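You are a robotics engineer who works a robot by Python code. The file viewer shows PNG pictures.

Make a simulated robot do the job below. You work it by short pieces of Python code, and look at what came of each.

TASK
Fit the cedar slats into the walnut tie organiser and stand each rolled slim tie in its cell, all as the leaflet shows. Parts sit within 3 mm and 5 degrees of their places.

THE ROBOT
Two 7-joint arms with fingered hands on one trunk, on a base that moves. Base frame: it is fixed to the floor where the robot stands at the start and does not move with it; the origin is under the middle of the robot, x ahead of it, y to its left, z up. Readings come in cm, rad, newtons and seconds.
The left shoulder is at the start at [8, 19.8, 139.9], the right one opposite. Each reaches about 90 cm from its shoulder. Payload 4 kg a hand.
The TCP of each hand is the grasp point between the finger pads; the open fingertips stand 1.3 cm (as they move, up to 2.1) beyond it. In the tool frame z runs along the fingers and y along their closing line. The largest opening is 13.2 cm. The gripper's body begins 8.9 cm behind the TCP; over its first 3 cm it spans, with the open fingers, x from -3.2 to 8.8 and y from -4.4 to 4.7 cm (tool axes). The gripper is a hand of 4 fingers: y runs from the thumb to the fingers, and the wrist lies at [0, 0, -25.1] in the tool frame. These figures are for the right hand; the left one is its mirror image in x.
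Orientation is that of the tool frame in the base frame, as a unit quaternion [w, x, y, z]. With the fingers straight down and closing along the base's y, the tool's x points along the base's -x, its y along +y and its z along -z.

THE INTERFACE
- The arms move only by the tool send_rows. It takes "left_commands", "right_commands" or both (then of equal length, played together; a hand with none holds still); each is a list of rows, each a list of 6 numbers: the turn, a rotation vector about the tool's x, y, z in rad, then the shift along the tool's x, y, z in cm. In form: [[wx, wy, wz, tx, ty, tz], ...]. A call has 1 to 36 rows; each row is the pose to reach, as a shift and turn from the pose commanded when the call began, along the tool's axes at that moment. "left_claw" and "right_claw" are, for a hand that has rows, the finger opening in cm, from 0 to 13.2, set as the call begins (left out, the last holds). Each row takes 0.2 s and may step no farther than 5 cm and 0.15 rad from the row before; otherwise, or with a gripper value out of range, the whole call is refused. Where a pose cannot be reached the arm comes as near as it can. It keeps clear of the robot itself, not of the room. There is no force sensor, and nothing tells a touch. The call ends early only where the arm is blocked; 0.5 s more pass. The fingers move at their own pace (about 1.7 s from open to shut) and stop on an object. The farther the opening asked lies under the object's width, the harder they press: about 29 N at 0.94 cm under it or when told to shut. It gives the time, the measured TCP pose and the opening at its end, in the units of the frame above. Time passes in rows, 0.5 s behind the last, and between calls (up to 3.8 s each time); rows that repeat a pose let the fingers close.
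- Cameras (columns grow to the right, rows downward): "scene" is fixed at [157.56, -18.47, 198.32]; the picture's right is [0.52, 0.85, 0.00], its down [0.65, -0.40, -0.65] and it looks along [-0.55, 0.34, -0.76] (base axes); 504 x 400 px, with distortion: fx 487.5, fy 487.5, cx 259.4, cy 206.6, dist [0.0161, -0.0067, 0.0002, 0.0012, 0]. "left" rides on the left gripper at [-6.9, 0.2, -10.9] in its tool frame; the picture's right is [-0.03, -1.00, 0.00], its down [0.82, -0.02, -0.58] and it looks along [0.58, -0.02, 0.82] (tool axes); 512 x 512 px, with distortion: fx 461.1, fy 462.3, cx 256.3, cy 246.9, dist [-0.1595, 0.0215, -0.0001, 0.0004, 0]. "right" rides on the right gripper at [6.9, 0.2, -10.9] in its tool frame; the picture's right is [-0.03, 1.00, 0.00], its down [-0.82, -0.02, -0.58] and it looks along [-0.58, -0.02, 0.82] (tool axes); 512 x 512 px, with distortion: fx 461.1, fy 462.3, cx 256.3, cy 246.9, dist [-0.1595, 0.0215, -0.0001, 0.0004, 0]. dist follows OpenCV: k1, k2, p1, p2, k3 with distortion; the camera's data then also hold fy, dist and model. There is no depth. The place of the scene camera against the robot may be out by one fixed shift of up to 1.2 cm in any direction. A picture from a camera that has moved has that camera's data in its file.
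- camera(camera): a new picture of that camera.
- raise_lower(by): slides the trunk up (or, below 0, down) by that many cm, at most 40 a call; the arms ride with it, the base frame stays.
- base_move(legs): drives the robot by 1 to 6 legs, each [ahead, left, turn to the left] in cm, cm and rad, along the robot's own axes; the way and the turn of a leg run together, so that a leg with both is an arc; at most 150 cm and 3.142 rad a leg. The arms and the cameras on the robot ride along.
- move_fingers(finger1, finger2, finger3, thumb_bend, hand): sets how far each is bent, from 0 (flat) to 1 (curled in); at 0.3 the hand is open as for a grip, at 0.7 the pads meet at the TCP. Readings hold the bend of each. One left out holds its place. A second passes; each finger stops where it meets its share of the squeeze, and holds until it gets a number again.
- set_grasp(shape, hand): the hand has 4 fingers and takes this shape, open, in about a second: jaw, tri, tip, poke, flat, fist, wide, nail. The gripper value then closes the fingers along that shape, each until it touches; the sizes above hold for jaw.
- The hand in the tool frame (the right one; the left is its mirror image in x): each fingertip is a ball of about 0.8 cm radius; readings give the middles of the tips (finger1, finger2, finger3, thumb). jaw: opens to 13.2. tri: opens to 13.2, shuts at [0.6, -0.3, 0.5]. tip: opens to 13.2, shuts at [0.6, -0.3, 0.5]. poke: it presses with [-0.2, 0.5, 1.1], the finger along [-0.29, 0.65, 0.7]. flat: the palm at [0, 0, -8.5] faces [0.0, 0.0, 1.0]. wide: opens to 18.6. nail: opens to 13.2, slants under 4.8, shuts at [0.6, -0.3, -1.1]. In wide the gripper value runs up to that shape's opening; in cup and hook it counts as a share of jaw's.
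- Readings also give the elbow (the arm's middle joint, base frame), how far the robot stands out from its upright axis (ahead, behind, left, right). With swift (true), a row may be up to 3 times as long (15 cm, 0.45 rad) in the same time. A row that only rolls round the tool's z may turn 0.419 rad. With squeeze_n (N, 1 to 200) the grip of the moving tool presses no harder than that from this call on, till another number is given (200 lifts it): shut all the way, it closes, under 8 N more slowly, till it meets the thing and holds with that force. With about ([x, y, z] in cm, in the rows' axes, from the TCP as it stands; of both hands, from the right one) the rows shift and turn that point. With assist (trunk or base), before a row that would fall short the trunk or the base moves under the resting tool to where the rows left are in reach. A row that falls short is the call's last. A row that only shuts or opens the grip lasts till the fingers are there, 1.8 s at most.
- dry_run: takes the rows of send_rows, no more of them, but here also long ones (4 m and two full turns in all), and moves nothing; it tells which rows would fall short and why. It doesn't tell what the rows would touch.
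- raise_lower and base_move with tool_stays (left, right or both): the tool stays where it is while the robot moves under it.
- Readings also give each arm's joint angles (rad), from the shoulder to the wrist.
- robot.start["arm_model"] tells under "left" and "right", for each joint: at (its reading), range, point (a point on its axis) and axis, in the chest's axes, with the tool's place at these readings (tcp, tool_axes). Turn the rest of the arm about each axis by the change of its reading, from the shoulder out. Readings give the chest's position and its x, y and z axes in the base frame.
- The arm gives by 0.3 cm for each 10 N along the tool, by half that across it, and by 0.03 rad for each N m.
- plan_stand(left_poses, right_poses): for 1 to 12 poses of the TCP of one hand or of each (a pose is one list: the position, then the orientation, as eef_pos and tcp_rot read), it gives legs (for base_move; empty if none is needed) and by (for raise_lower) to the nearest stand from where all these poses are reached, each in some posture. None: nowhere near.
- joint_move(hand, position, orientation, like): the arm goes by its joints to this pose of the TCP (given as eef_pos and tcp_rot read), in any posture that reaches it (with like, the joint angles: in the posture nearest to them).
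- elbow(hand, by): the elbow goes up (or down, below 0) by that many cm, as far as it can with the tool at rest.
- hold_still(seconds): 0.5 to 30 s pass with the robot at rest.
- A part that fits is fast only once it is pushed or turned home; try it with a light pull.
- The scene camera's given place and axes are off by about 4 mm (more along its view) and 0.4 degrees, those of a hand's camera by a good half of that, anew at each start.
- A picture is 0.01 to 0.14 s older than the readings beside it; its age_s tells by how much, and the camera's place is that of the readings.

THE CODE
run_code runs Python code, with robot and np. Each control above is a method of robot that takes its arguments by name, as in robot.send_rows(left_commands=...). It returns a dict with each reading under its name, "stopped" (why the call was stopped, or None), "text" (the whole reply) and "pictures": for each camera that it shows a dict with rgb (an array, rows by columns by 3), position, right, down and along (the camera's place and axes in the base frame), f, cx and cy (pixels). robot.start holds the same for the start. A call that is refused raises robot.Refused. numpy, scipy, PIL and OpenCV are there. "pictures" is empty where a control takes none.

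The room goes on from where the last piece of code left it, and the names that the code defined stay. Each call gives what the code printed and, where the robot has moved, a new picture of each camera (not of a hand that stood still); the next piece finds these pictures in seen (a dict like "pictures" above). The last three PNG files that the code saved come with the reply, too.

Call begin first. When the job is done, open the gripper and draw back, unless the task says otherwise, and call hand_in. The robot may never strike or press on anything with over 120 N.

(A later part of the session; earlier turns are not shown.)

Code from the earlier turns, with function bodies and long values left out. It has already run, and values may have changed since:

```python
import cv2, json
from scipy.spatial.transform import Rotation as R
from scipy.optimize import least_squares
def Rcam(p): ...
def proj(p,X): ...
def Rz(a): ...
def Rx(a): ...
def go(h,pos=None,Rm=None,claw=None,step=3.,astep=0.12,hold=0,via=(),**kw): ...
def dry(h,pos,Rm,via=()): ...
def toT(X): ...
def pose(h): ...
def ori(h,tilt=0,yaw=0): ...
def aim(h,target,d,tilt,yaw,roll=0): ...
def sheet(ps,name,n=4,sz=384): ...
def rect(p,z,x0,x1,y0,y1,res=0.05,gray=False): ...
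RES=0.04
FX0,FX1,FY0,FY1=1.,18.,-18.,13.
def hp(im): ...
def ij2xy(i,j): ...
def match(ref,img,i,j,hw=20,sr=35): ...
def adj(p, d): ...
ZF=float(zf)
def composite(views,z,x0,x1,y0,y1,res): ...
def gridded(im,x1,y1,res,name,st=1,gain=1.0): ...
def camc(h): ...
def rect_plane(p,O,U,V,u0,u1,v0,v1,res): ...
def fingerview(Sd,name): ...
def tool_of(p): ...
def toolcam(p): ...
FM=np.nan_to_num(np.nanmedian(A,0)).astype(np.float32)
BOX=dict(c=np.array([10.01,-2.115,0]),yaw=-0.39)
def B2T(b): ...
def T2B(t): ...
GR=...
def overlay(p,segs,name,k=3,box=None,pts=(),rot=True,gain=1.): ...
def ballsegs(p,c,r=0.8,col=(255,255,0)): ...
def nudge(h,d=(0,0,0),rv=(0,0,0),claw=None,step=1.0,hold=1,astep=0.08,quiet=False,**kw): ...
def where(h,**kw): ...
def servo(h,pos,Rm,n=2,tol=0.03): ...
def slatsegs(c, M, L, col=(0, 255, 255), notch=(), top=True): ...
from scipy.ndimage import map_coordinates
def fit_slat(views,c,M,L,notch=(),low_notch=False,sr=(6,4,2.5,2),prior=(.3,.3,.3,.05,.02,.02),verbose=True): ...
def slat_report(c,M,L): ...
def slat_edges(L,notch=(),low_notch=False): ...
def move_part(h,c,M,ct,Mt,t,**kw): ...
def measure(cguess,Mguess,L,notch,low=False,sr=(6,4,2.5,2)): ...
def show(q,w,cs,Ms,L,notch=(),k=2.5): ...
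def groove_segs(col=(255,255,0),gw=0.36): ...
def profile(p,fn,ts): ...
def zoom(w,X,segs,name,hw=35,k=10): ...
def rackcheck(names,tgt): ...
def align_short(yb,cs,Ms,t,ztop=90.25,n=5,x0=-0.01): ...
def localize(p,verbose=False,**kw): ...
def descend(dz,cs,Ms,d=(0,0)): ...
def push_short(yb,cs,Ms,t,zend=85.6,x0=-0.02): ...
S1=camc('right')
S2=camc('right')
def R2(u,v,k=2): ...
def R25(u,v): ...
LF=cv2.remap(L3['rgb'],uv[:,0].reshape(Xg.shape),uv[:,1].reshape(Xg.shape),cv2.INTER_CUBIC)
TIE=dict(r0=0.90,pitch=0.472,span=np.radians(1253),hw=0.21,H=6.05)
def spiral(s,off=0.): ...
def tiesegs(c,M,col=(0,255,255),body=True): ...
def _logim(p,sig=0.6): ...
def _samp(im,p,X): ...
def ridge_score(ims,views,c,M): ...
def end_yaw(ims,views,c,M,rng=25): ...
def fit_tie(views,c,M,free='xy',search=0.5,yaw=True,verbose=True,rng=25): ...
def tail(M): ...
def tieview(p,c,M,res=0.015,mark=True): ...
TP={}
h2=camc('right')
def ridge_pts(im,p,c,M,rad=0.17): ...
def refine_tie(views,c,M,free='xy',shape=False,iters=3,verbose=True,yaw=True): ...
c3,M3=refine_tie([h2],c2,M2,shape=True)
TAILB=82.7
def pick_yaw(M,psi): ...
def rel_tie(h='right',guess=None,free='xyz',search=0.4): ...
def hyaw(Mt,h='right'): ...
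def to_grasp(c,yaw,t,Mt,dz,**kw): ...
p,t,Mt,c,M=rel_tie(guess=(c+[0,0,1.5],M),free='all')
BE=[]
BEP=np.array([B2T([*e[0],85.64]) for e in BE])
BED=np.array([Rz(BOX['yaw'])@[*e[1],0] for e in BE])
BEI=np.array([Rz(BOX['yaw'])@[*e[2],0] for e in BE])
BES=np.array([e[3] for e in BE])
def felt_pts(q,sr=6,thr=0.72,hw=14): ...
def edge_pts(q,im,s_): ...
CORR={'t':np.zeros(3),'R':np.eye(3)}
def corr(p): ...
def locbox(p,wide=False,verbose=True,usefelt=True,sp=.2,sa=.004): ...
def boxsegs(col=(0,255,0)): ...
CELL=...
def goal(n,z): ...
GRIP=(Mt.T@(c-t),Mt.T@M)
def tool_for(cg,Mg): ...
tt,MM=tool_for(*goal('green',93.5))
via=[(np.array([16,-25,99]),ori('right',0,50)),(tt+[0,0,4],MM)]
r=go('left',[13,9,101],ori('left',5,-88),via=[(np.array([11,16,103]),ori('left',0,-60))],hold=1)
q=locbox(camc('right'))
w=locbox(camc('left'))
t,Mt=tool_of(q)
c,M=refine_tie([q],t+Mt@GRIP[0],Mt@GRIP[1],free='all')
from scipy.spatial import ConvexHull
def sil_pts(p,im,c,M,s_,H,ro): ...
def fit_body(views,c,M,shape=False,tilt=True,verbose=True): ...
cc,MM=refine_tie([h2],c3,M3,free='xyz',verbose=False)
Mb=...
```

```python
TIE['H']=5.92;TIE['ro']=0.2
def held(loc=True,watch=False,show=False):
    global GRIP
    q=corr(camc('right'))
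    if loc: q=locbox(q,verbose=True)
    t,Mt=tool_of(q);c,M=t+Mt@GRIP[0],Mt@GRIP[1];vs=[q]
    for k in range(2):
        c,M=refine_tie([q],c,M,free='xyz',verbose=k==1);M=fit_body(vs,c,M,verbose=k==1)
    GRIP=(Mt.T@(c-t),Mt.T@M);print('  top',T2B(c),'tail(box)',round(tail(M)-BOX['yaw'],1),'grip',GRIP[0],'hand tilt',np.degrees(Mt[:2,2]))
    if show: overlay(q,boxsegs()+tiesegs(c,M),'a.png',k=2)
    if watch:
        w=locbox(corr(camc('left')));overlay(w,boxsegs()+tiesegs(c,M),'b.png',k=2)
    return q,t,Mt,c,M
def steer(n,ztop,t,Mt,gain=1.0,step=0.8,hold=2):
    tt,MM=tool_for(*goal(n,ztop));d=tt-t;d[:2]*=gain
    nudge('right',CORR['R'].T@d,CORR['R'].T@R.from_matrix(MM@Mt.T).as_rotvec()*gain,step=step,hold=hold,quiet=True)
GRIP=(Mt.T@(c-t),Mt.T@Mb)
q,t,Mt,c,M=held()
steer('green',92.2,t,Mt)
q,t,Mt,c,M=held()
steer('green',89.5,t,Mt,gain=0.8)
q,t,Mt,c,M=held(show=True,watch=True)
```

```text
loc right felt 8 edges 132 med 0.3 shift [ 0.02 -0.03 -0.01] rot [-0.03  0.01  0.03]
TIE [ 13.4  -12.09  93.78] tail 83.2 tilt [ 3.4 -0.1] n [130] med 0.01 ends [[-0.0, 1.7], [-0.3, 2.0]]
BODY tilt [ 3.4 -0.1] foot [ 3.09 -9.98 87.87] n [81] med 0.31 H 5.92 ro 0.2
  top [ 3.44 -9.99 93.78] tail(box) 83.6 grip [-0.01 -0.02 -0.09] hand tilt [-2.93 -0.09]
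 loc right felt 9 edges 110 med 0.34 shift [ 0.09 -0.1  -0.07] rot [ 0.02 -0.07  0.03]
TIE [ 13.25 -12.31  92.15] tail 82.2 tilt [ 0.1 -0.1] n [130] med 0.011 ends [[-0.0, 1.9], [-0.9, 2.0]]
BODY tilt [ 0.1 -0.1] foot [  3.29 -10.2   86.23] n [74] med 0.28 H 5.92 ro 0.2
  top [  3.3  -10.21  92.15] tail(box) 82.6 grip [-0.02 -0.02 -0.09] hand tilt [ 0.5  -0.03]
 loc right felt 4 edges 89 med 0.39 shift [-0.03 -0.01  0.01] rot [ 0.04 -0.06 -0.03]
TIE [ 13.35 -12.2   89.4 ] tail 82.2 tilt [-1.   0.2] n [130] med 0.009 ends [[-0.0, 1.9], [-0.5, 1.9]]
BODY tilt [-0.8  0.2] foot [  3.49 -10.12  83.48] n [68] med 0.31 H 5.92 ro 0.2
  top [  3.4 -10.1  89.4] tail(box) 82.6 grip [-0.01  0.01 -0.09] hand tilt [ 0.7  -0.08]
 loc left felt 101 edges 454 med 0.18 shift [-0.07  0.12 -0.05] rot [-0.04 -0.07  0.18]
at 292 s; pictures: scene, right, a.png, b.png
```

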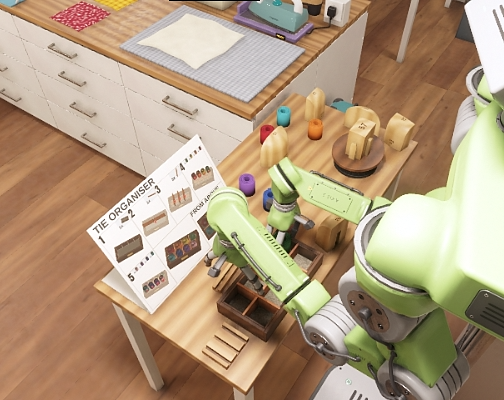

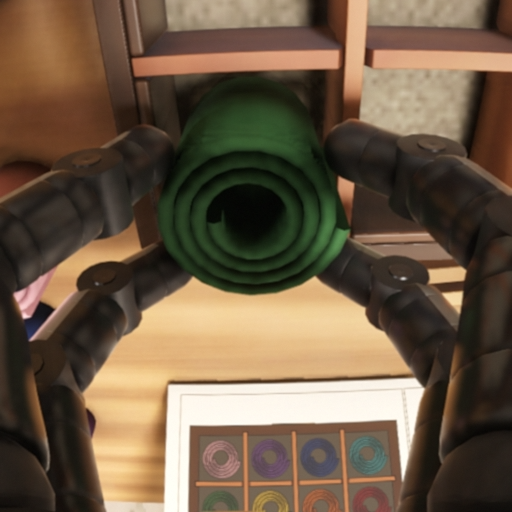

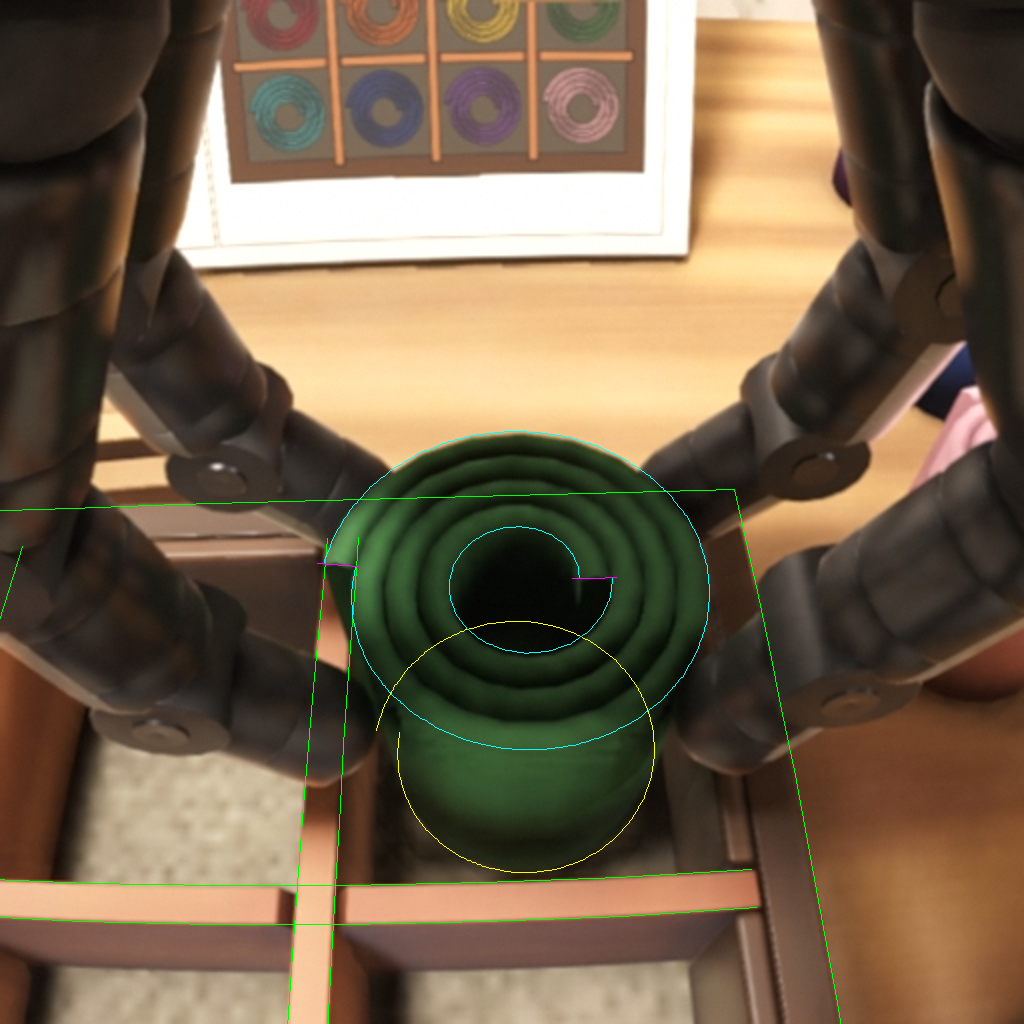

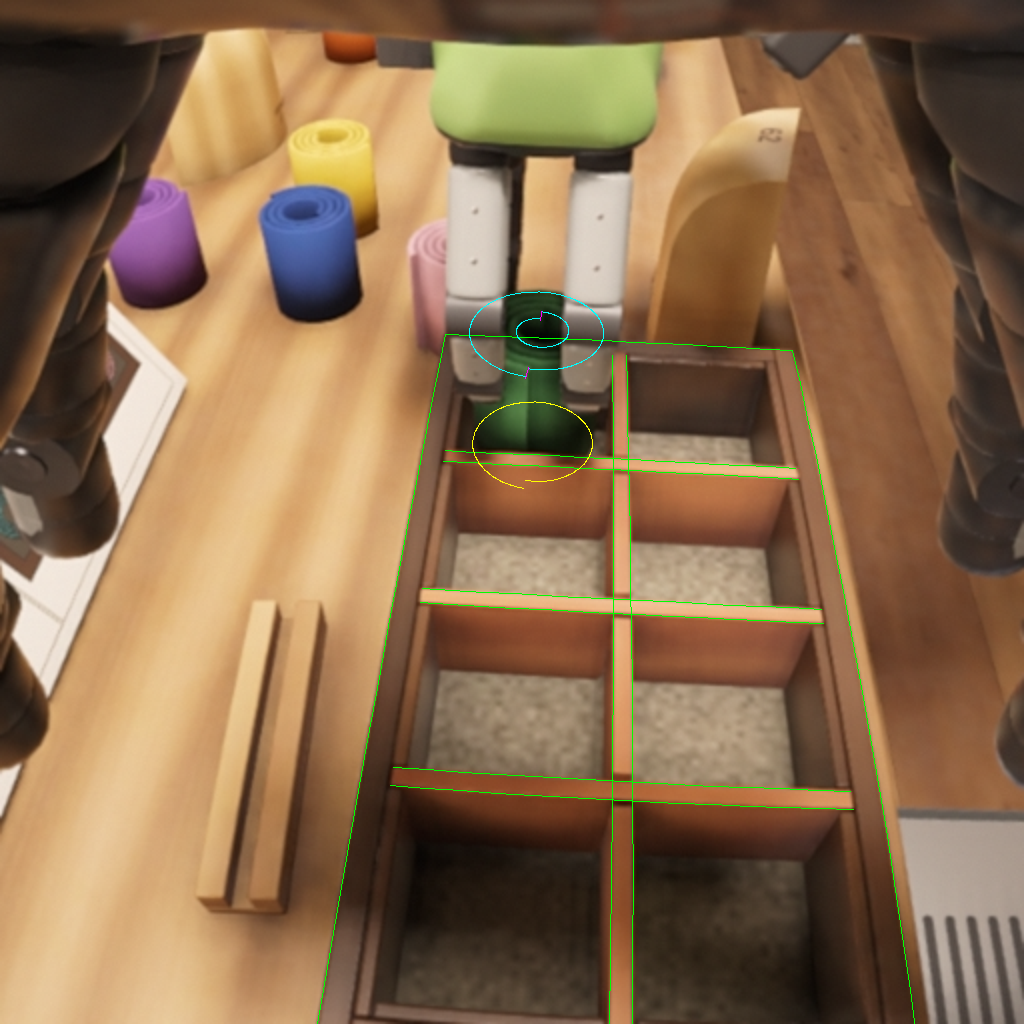

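```python
ZTB=ZF+TIE['H']
def held(loc=True,watch=False,show=False,body=True):
    global GRIP
    q=corr(camc('right'))
    if loc: q=locbox(q,verbose=True)
    t,Mt=tool_of(q);c,M=t+Mt@GRIP[0],Mt@GRIP[1];vs=[q]
    for k in range(2 if body else 1):
        c,M=refine_tie([q],c,M,free='xyz',verbose=False)
        if body: M=fit_body(vs,c,M,verbose=k==1)
    GRIP=(Mt.T@(c-t),Mt.T@M);print('  top',T2B(c),'foot',T2B(c-M[:,2]*TIE['H']),'tail(box)',round(tail(M)-BOX['yaw'],1),'grip',GRIP[0],'hand tilt',np.degrees(Mt[:2,2]))
    if show: overlay(q,boxsegs()+tiesegs(c,M),'a.png',k=2)
    if watch:
        w=locbox(corr(camc('left')));overlay(w,boxsegs()+tiesegs(c,M),'b.png',k=2)
    return q,t,Mt,c,M
Mfix=R.from_rotvec([0,np.radians(0.6),0]).as_matrix()@M;GRIP=(GRIP[0],Mt.T@Mfix)
def setdown(n,t,Mt):
    steer(n,ZTB+0.3,t,Mt,gain=0.8,step=0.5)
    for i in range(3):
        q,t,Mt,c,M=held(body=False)
        e=T2B(c-M[:,2]*TIE['H'])[:2]-CELL[n]
        if np.abs(e).max()<0.07: break
        steer(n,ZTB+0.25,t,Mt,gain=0.7)
    steer(n,ZTB-0.06,t,Mt,gain=0.5,step=0.15)
    return held(body=False,show=True)
q,t,Mt,c,M=setdown('green',t,Mt)
```

```text
loc right felt 2 edges 95 med 0.31 shift [ 0.08  0.02 -0.  ] rot [ 0.12 -0.04  0.07]
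  top [  3.34 -10.22  87.64] foot [  3.33 -10.24  81.72] tail(box) 83.1 grip [ 0.02  0.01 -0.15] hand tilt [ 0.4  -0.04]
 loc right felt 1 edges 101 med 0.31 shift [ 0.01  0.02 -0.07] rot [0.15 0.08 0.  ]
  top [  3.39 -10.26  87.23] foot [  3.38 -10.28  81.31] tail(box) 82.7 grip [ 0.02  0.01 -0.15] hand tilt [ 0.35 -0.  ]
at 295 s; pictures: scene, right, a.png
```

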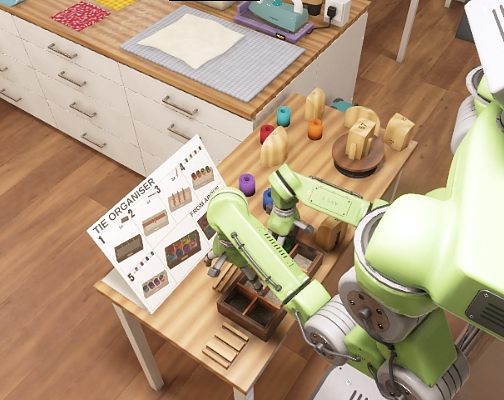

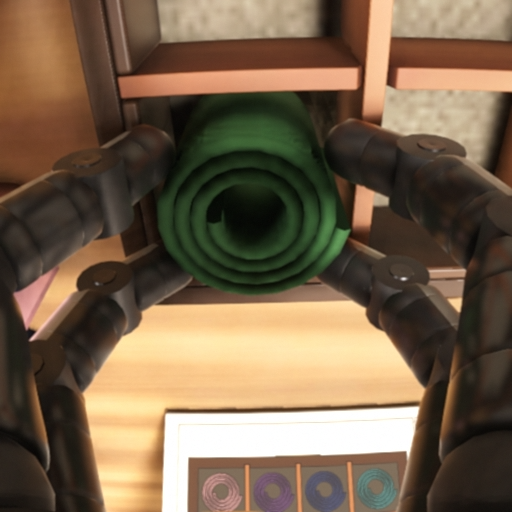

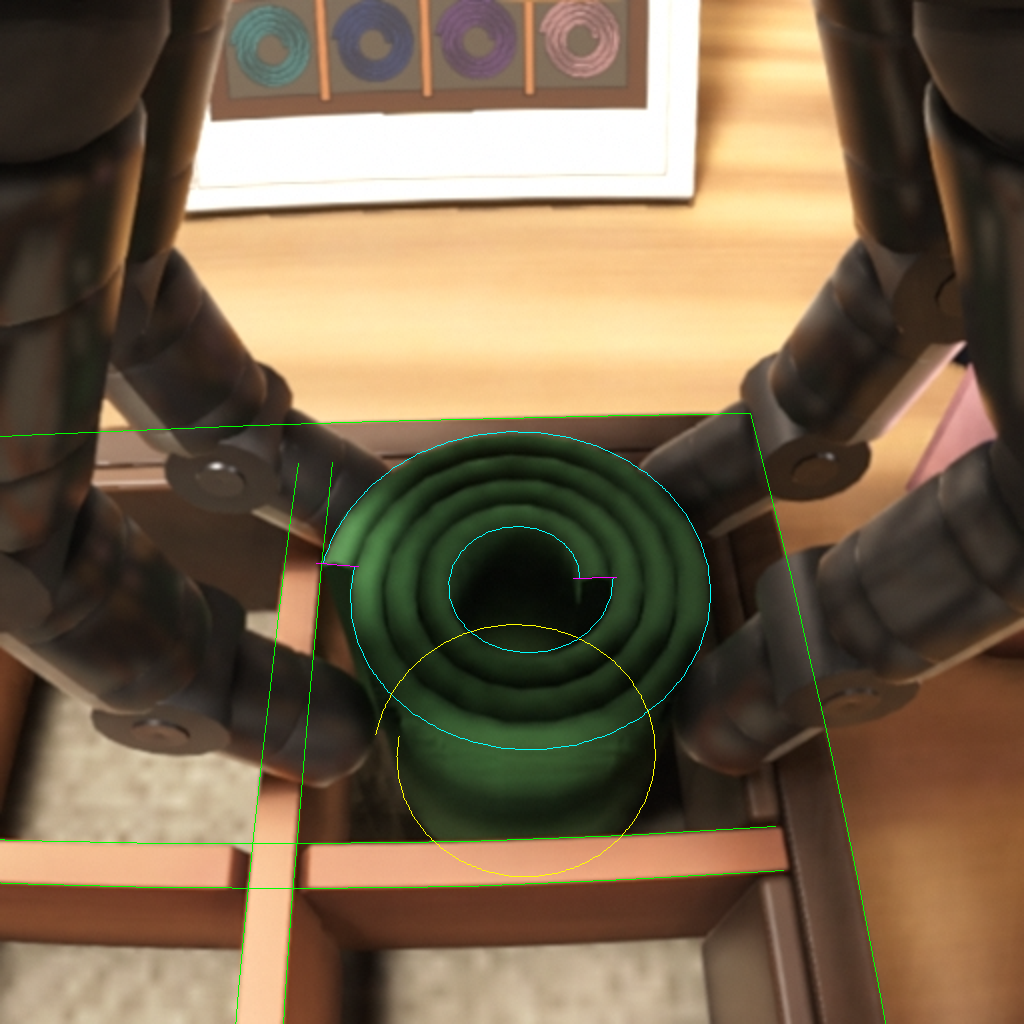

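```python
def release(op=4.9,up=3.0):
    nudge('right',claw=op,hold=4,quiet=True)
    nudge('right',(0,0,up),step=0.7,hold=1)
def standing(n,views,free='xyz',search=0.4):
    c,M=goal(n,ZTB)
    c,M=fit_tie(views,c,M,search=search,verbose=False,rng=15);c,M=refine_tie(views,c,M,free=free,verbose=False)
    print(n,'off',T2B(c)[:2]-CELL[n],'z',round(c[2],2),'tail err',round(tail(M)-BOX['yaw']-TAILB,1));return c,M
release()
q=locbox(corr(camc('right')));c,M=standing('green',[q])
nudge('right',(0,0,9),step=2,hold=1)
q2=locbox(corr(camc('right')));w=locbox(corr(camc('left')))
c,M=standing('green',[q2]);c,M=standing('green',[w]);c,M=standing('green',[q2,w])
overlay(w,boxsegs()+tiesegs(*goal('green',ZTB),body=False),'a.png',k=2);overlay(q2,boxsegs()+tiesegs(*goal('green',ZTB),body=False),'b.png',k=2);
```

```text
right now [ 13.38 -12.53  90.03] open 4.9
 loc right felt 7 edges 117 med 0.33 shift [-0.04 -0.14  0.03] rot [0.25 0.09 0.13]
green off [-0.03 -0.19] z 87.08 tail err -1.4
right now [ 13.23 -12.34  99.07] open 4.9
 loc right felt 27 edges 175 med 0.21 shift [-0.03 -0.09 -0.15] rot [ 0.23 -0.01  0.11]
 loc left felt 102 edges 456 med 0.2 shift [-0.07  0.12 -0.05] rot [-0.05 -0.06  0.18]
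green off [-0.02 -0.17] z 86.96 tail err -1.0
green off [-0.09 -0.37] z 87.04 tail err -2.4
green off [-0.1  -0.17] z 87.2 tail err -1.5
at 299 s; pictures: scene, right, a.png, b.png
```

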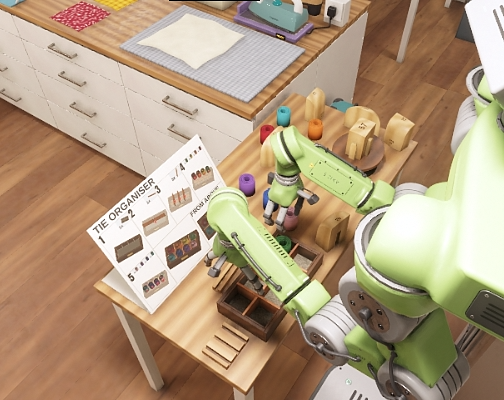

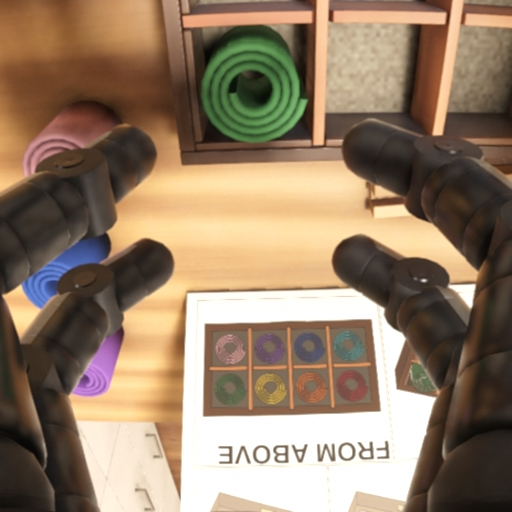

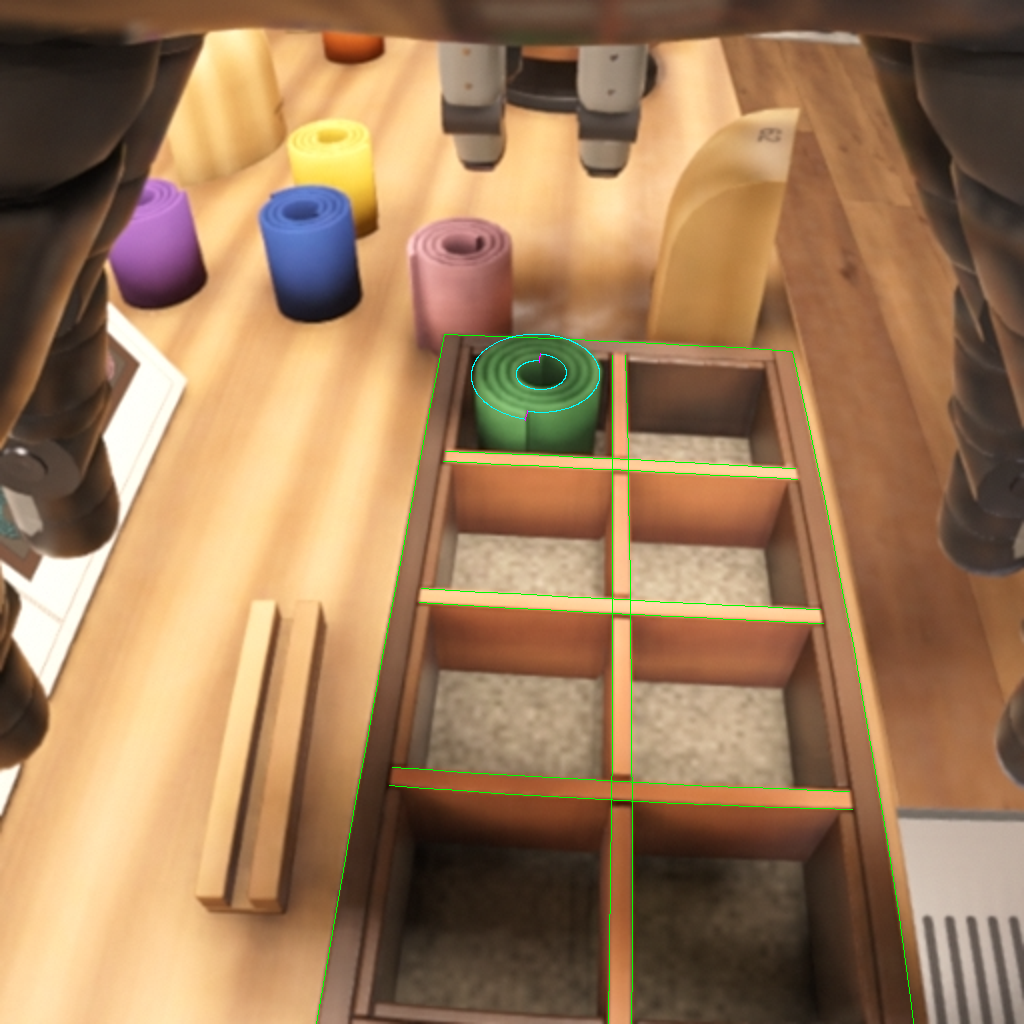

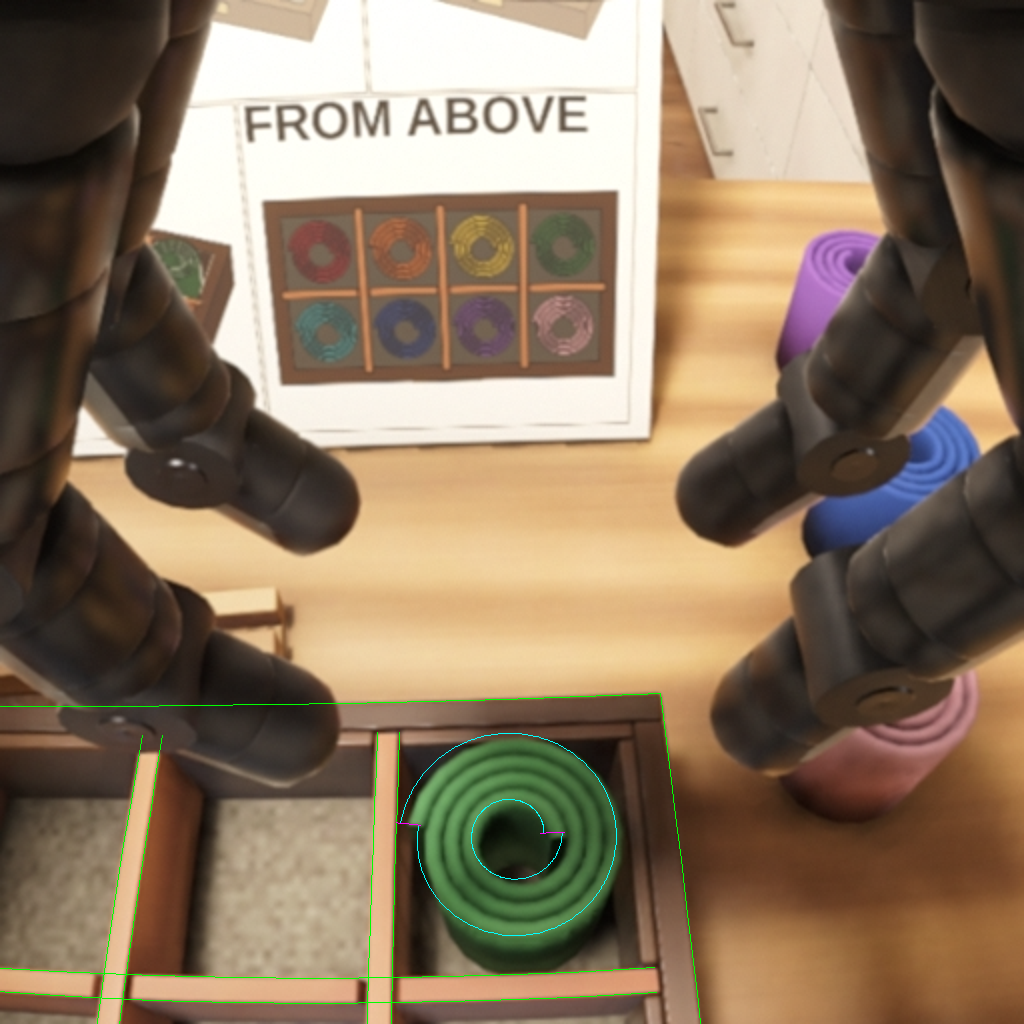

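```python
r=go('left',[13,18,102],ori('left',5,-88))
VG=[q,q2,w]
for args in [(22,-12,70),(24,-25,20),(22,-12,-55)]:
    pos,Mx=aim('right',B2T([2,-7,86]),*args);print(pos)
    if pos[2]>93 and dry('right',pos,Mx).startswith('every'):
        go('right',pos,Mx,claw=13.2,hold=5);VG.append(locbox(corr(camc('right'))))
c,M=standing('green',VG)
c,M=refine_tie(VG,c,M,free='xyz',shape=True);print(TIE,T2B(c)[:2]-CELL['green'])
for v in VG: standing('green',[v])
sheet(VG,'a.png',n=3,sz=512)
```

```text
left at [ 13.04  18.03 102.09] err [0.04 0.03 0.09] ang 0.35 open 13.12
[ 10.52 -13.19  94.23]
right at [ 10.56 -13.22  94.21] err [ 0.05 -0.02 -0.02] ang 0.32 open 13.18
 loc right felt 68 edges 362 med 0.25 shift [ 0.14 -0.14 -0.09] rot [ 0.13  0.07 -0.06]
[  9.4  -10.04  96.97]
right at [  9.43 -10.09  97.1 ] err [ 0.03 -0.05  0.13] ang 0.26 open 13.18
 loc right felt 105 edges 317 med 0.32 shift [-0.05 -0.15 -0.17] rot [ 0.23  0.12 -0.03]
[ 9.45 -5.55 94.23]
right at [ 9.45 -5.57 94.12] err [-0.   -0.02 -0.11] ang 0.43 open 13.18
 loc right felt 86 edges 312 med 0.29 shift [ 0.03 -0.04  0.06] rot [0.06 0.02 0.03]
green off [-0.09 -0.17] z 87.19 tail err -1.2
TIE [ 13.25 -12.45  87.21] tail 81.2 tilt [0. 0.] n [130, 130, 125, 130, 130, 130] med 0.012 ends [[0.0, 1.3], [-1.7, 1.6]]
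{'r0': np.float64(0.9761980752228296), 'pitch': np.float64(0.4578230937430171), 'span': np.float64(21.86897552748895), 'hw': 0.19, 'H': 5.92, 'ro': 0.2} [-0.09 -0.16]
green off [-0.1  -0.18] z 87.22 tail err -1.3
green off [-0.09 -0.16] z 87.19 tail err -1.0
green off [-0.1  -0.08] z 87.28 tail err -2.3
green off [-0.1  -0.14] z 87.16 tail err -1.0
green off [-0.08 -0.16] z 87.22 tail err -0.7
green off [-0.07 -0.16] z 87.21 tail err -1.0
at 310 s; pictures: scene, right, left, a.png
```

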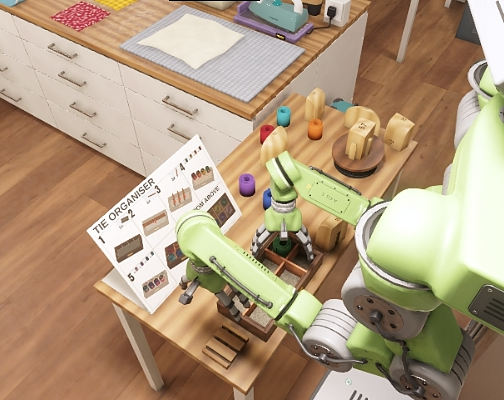

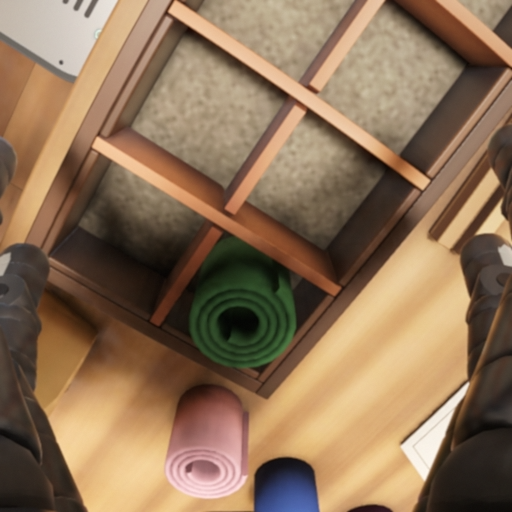

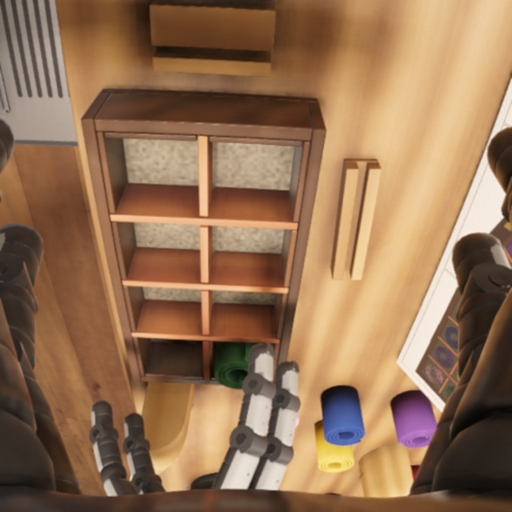

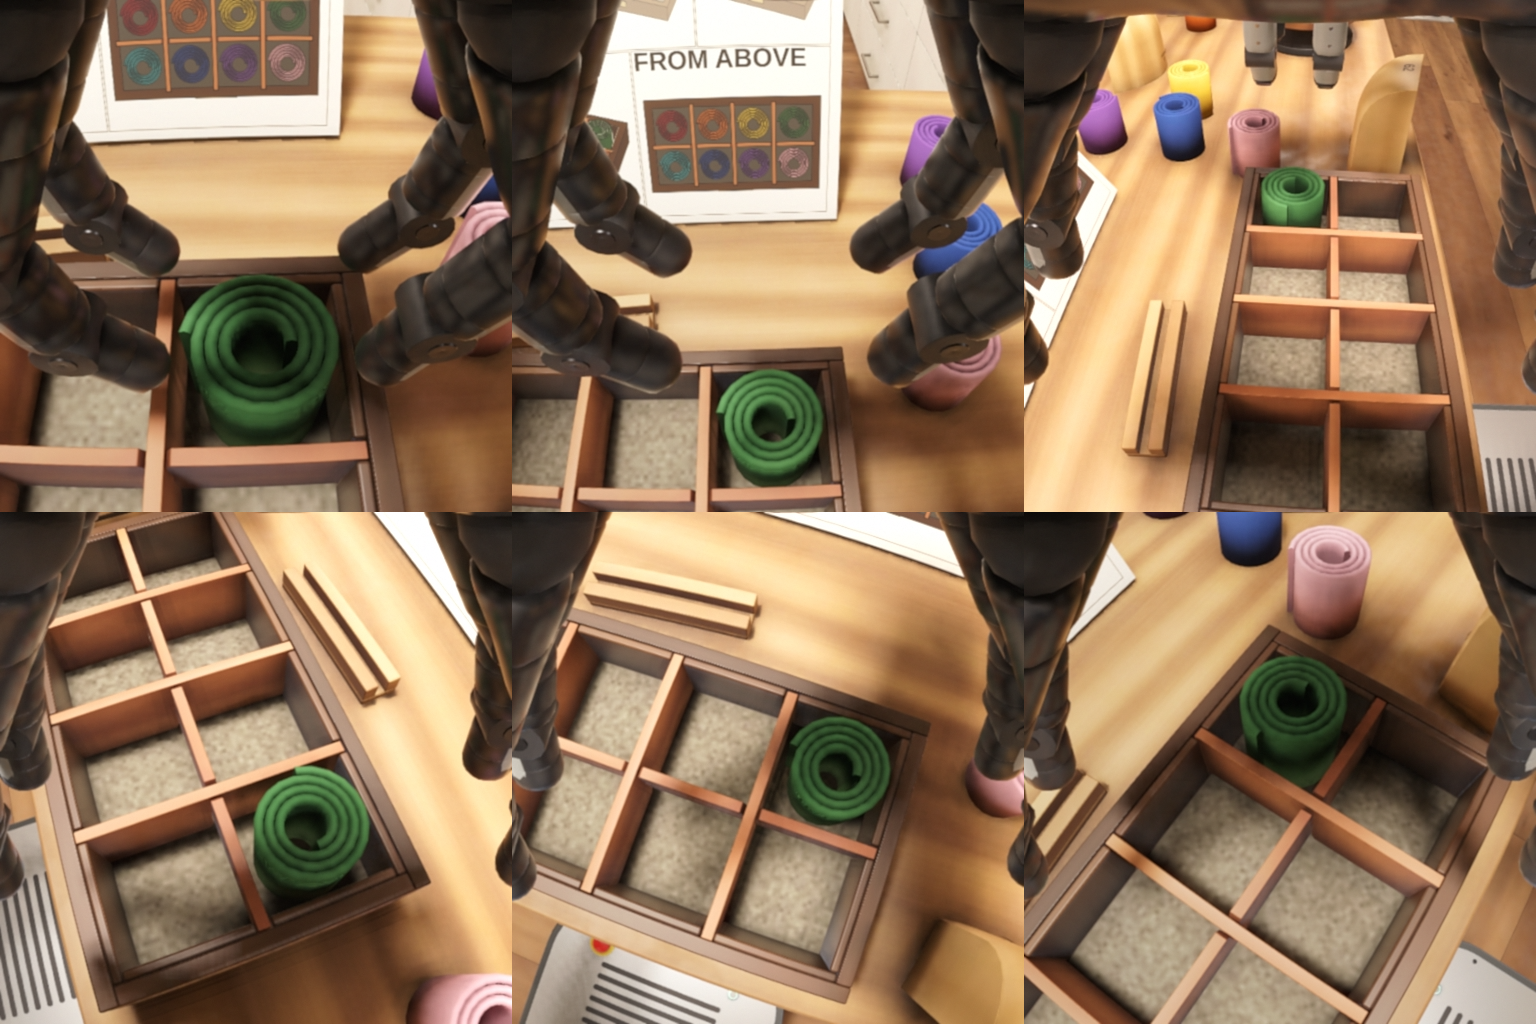

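```python
TIE['H']=5.88;ZTB=87.21;ZT=85.95
LFp=dict(rgb=LF,position=np.array([0,0,1000.]),right=np.array([0,-1.,0]),down=np.array([-1.,0,0]),along=np.array([0,0,-1.]),f=50000.,fy=50000.,cx=15.5/.02,cy=8.5/.02,dist=[0,0,0,0,0])
imL=_logim(LFp,1.0)
for n in('orange','yellow','pink','teal','red'):
    c=np.array([*CELL[n],0.]);M=Rz(TAILB)
    # outer silhouette radius against the model
    s=np.linspace(0.3,6.0,80);offs=np.arange(0,0.5,0.01)
    V=np.stack([_samp(imL,LFp,c+spiral(s,o)@M.T) for o in offs],1);Ch=V-V.mean(2,keepdims=True);g=np.linalg.norm(Ch[:,4:]-Ch[:,:-4],axis=2);o=offs[2:-2][g.argmax(1)]
    a=np.radians(TAILB)-s;A=np.c_[np.cos(a),np.sin(a),np.ones(len(s))];x=np.linalg.lstsq(A,o,rcond=None)[0]
    print(n,x,np.round(end_yaw([imL],[LFp],c,M,12),1).tolist())
def regrip(n,c,psi,op=5.0):
    Rg=ori('right',0,psi)
    go('right',CORR['R'].T@(c+[0,0,2.5]-CORR['t']),CORR['R'].T@Rg,claw=op,via=[(CORR['R'].T@(c+[0,0,8]-CORR['t']),CORR['R'].T@Rg)],hold=4)
regrip('green',B2T([*(np.array(CELL['green'])+[-.09,-.16]),ZTB]),-0.39)
c,M=goal('green',ZTB)
p,t,Mt,c,M=rel_tie(guess=(c,M))
to_grasp(c,-0.39,t,Mt,-0.0,step=0.6)
p,t,Mt,c,M=rel_tie(guess=(c,M));overlay(p,tiesegs(c,M),'a.png',k=2);
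```

```text
orange [-0.05  0.03  0.26] [[-2.1, 0.3], [3.9, 0.2]]
yellow [-0.05  0.06  0.27] [[-0.6, 0.5], [0.6, 0.5]]
pink [0.01 0.1  0.32] [[-1.8, 0.6], [4.4, 0.5]]
teal [-0.02 -0.02  0.21] [[-2.7, 0.4], [4.5, 0.3]]
red [-0.04  0.    0.22] [[1.7, 0.3], [-4.9, 0.3]]
right at [ 13.36 -12.35  89.76] err [0.11 0.1  0.05] ang 0.49 open 5.02
TIE [ 13.23 -12.41  87.27] tail 81.1 tilt [0. 0.] n [130] med 0.008 ends [[-0.0, 1.8], [-1.0, 1.9]]
  tie-tcp [-0.03 -0.13 -2.58] hand yaw 0.1
right now [ 13.29 -12.51  87.35] open 5.02
TIE [ 13.24 -12.34  87.21] tail 81.0 tilt [0. 0.] n [130] med 0.008 ends [[-0.0, 1.9], [-0.6, 1.9]]
  tie-tcp [ 0.03  0.05 -0.08] hand yaw -0.4
at 315 s; pictures: scene, right, a.png
```

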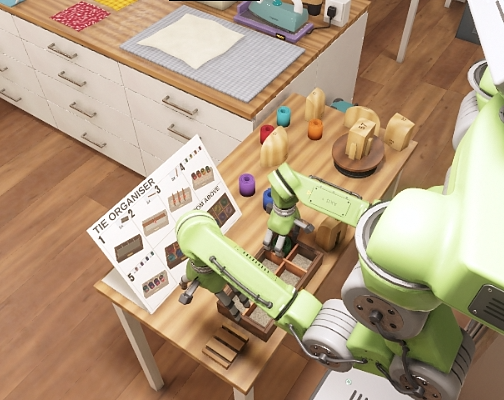

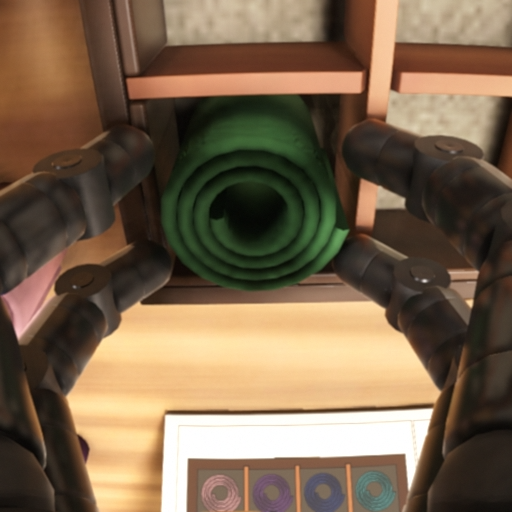

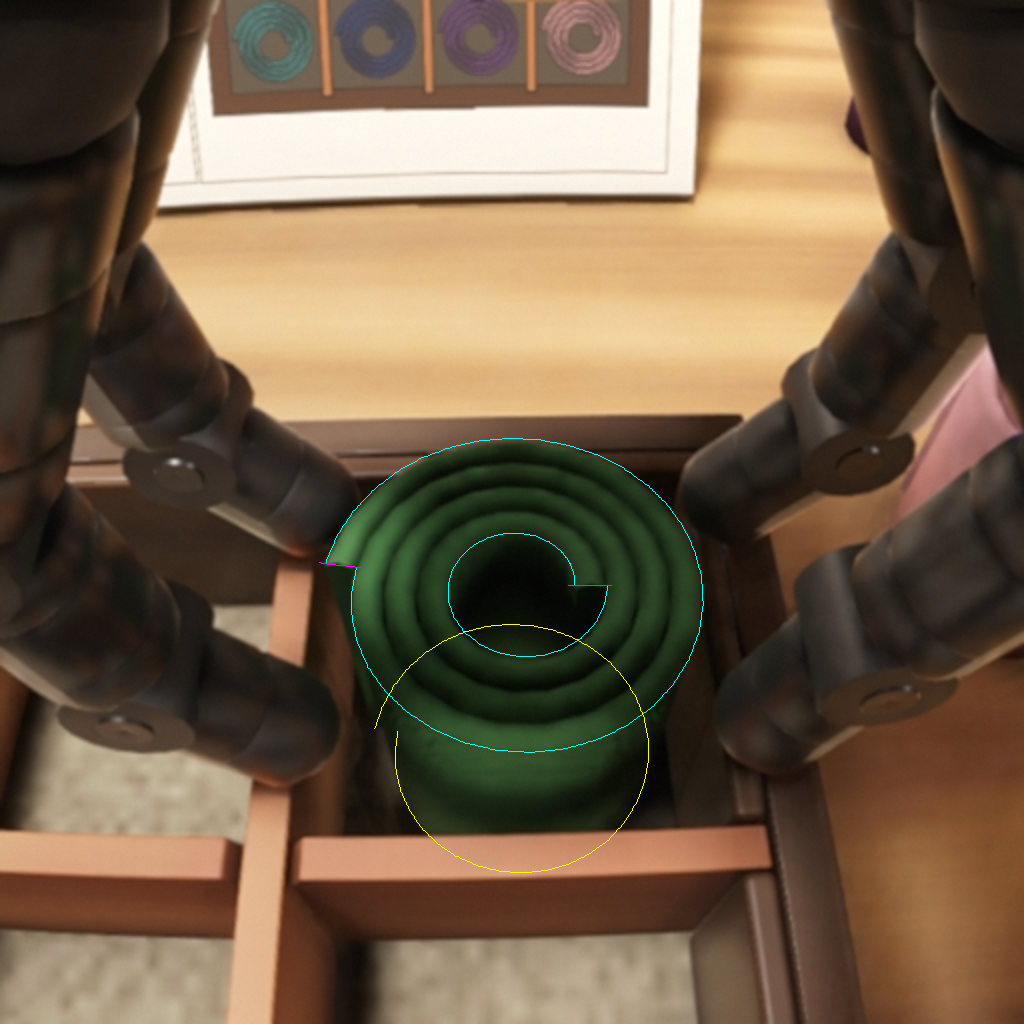

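```python
def trim(n,c,M):
    global GRIP
    q=locbox(corr(camc('right')));c,M=standing(n,[q]);foot=c-[0,0,TIE['H']]
    nudge('right',claw=0,hold=8,squeeze_n=7)
    q=locbox(corr(camc('right')));t,Mt=tool_of(q);c1,M1=refine_tie([q],c,M,free='xyz',verbose=False)
    ax=c1-foot;ax[2]=TIE['H'];ax/=np.linalg.norm(ax);print('top moved',c1-c)
    M1=R.from_rotvec(np.cross([0,0,1],ax)).as_matrix()@M1;GRIP=(Mt.T@(c1-t),Mt.T@M1)
    nudge('right',(0,0,0.3),step=0.3,hold=1,quiet=True)
    q,t,Mt,c,M=held(body=False)
    return setdown(n,t,Mt)
q,t,Mt,c,M=trim('green',c,M)
nudge('right',claw=4.9,hold=4,quiet=True)
q=locbox(corr(camc('right')));c,M=standing('green',[q])
```

```text
loc right felt 2 edges 94 med 0.29 shift [ 0.03 -0.17 -0.06] rot [ 0.2  -0.03  0.1 ]
green off [-0.07 -0.17] z 87.15 tail err -1.4
right now [ 13.29 -12.52  87.35] open 3.99
 loc right felt 1 edges 89 med 0.29 shift [ 0.02 -0.18 -0.06] rot [ 0.21 -0.09  0.11]
top moved [ 0.03 -0.08 -0.01]
 loc right felt 2 edges 93 med 0.36 shift [ 0.03 -0.05 -0.08] rot [ 0.27 -0.17  0.11]
  top [  3.3  -10.46  87.43] foot [  3.27 -10.38  81.55] tail(box) 81.6 grip [-0.05 -0.03  0.05] hand tilt [ 0.03 -0.02]
 loc right felt 2 edges 94 med 0.34 shift [-0.05  0.01 -0.04] rot [ 0.2  -0.1   0.07]
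  top [  3.44 -10.3   87.56] foot [  3.43 -10.27  81.68] tail(box) 82.1 grip [-0.05 -0.03  0.06] hand tilt [ 0.17 -0.47]
 loc right felt 3 edges 99 med 0.32 shift [ 0.03 -0.04 -0.04] rot [ 0.33 -0.02  0.01]
  top [  3.32 -10.18  87.39] foot [  3.3  -10.15  81.51] tail(box) 82.6 grip [-0.05 -0.03  0.06] hand tilt [ 0.03 -0.41]
 loc right felt 1 edges 93 med 0.34 shift [-0.02 -0.17  0.  ] rot [ 0.31 -0.21  0.03]
  top [  3.44 -10.21  87.44] foot [  3.45 -10.22  81.56] tail(box) 82.7 grip [-0.05 -0.03  0.06] hand tilt [ 0.43 -0.85]
 loc right felt 2 edges 99 med 0.29 shift [ 0.04 -0.14 -0.01] rot [ 0.23 -0.    0.17]
  top [  3.36 -10.14  87.31] foot [  3.36 -10.15  81.43] tail(box) 82.9 grip [-0.02 -0.01  0.02] hand tilt [ 0.32 -0.85]
 loc right felt 2 edges 93 med 0.28 shift [ 0.03 -0.14 -0.03] rot [ 0.25 -0.03  0.22]
green off [ 0.01 -0.07] z 87.15 tail err -2.3
at 323 s; pictures: scene, a.png
```

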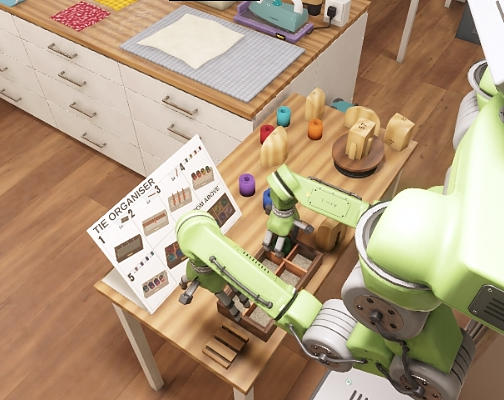

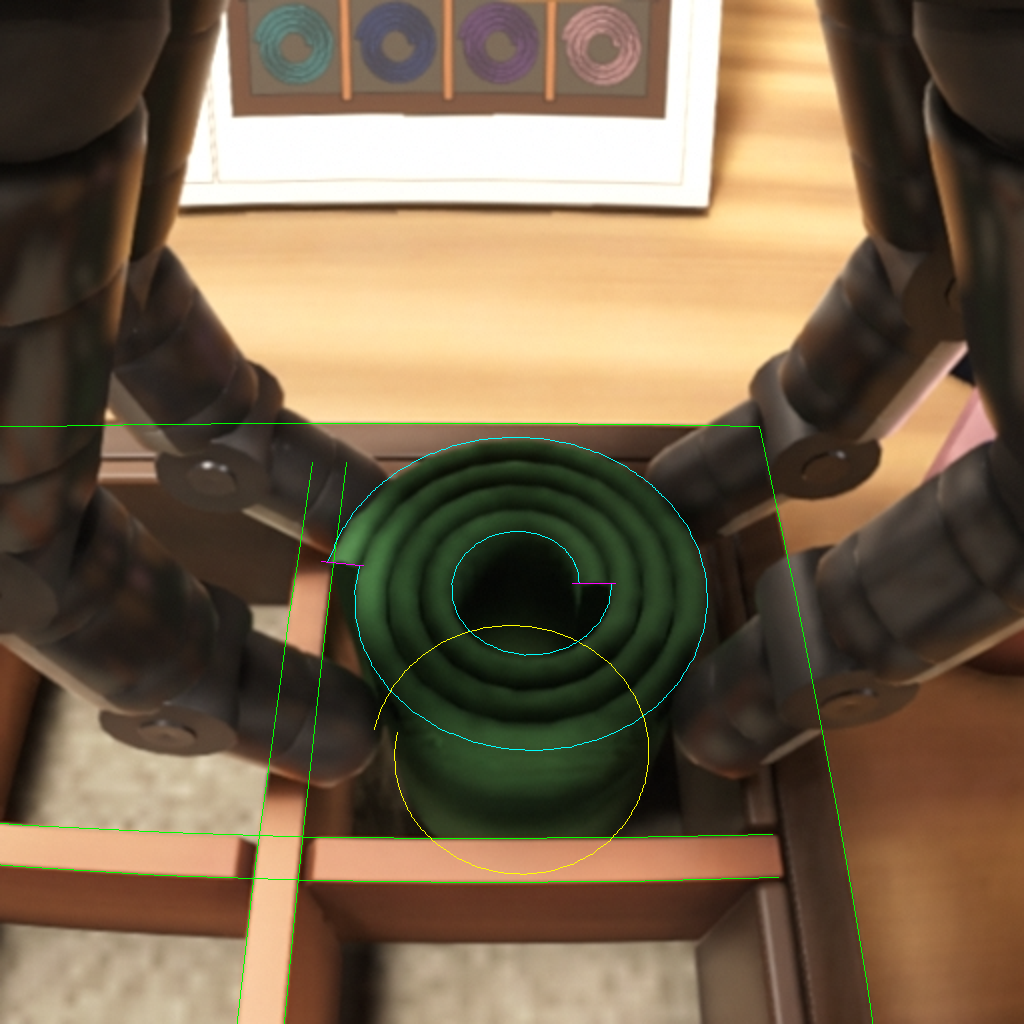

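```python
nudge('right',(0,0,3),step=0.7,hold=0,quiet=True);nudge('right',(0,0,9),step=2.5,hold=0,quiet=True)
def path_yaw(p0,y0,p1,y1,tilt0=0):
    n=max(1,int(np.ceil(abs(y1-y0)/60)));return [(np.array(p0)+(np.array(p1)-np.array(p0))*i/n,ori('right',0,y0+(y1-y0)*i/n)) for i in range(1,n+1)]
YAW={'cur':0.}
def cur_yaw():
    y=hyaw(pose('right')[1]);return y+360 if y<-125 else y
def hover(n,psi,op=5.6,zsafe=99,yaw=None):
    c,M=TP[n];yw=pick_yaw(M,psi) if yaw is None else yaw
    if yw<-125: yw+=360
    p0=pose('right')[0];via=path_yaw(p0,cur_yaw(),[c[0],c[1],zsafe],yw)
    tgt=np.array([c[0],c[1],ZT+5.5]);tx=dry('right',tgt-[0,0,5.6],ori('right',0,yw),via=via);print('pick yaw',yw,tx[:300])
    if not tx.startswith('every'): return None
    r=go('right',tgt,ori('right',0,yw),claw=op,via=via,hold=2);print(r['right_joint angles'],toT(r['right_elbow']))
    p,t,Mt,c,M=rel_tie(guess=(np.array([c[0],c[1],ZT]),M),search=0.8);overlay(p,tiesegs(c,M),'a.png',k=2);TP[n]=(c,M)
    return p,t,Mt,c,M
def lower_on(n,psi,st,yaw=None):
    p,t,Mt,c,M=st;yw=pick_yaw(M,psi) if yaw is None else yaw
    to_grasp(c,yw,t,Mt,2.2,quiet=True)
    p,t,Mt,c2,M=rel_tie(guess=(c,M))
    if np.linalg.norm(c2-c)>0.4 or len(ridge_pts(_logim(p),p,c2,M))<100:
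        print('TIE NOT WHERE EXPECTED');overlay(p,tiesegs(c2,M),'a.png',k=2);return None
    to_grasp(c2,yw,t,Mt,-0.03,step=0.6,quiet=True)
    p,t,Mt,c,M=rel_tie(guess=(c2,M));overlay(p,tiesegs(c,M),'a.png',k=2)
    return p,t,Mt,c,M
def close_lift(st,up=1.5):
    global GRIP
    p,t,Mt,c,M=st;d=c-t;d[2]-=0.03
    if np.abs(d).max()>0.1: nudge('right',d*0.8,hold=1,quiet=True)
    r=nudge('right',claw=0,hold=9,squeeze_n=7);print(r['right_fingertips'])
    p,t,Mt,c,M=rel_tie(guess=(c,M));GRIP=(Mt.T@(c-t),Mt.T@M)
    nudge('right',(0,0,up),step=0.5,hold=2,quiet=True)
    return held(loc=False,show=True)
st=hover('yellow',89.61)
```

```text
pick yaw 166.47587682511568 every row is in reach
right fingertips at the last pose, as now bent (base frame): [[67.8, 49.1, 85.3], [71.4, 49.7, 85.4], [72.6, 43.4, 85.3], [68.9, 42.7, 85.4]]
right at [ 26.9  -35.48  91.65] err [-0.06 -0.01  0.2 ] ang 0.38 open 5.55
[0.276, 0.347, 0.696, 0.51, 2.538, 1.878, -2.231] [ -2.49 -26.4  121.11]
TIE [ 26.92 -35.52  86.02] tail 158.9 tilt [0. 0.] n [130] med 0.007 ends [[-0.0, 0.1], [-1.8, 2.3]]
  tie-tcp [-0.01 -0.13 -5.5 ] hand yaw 166.5
at 332 s; pictures: scene, right, a.png
```

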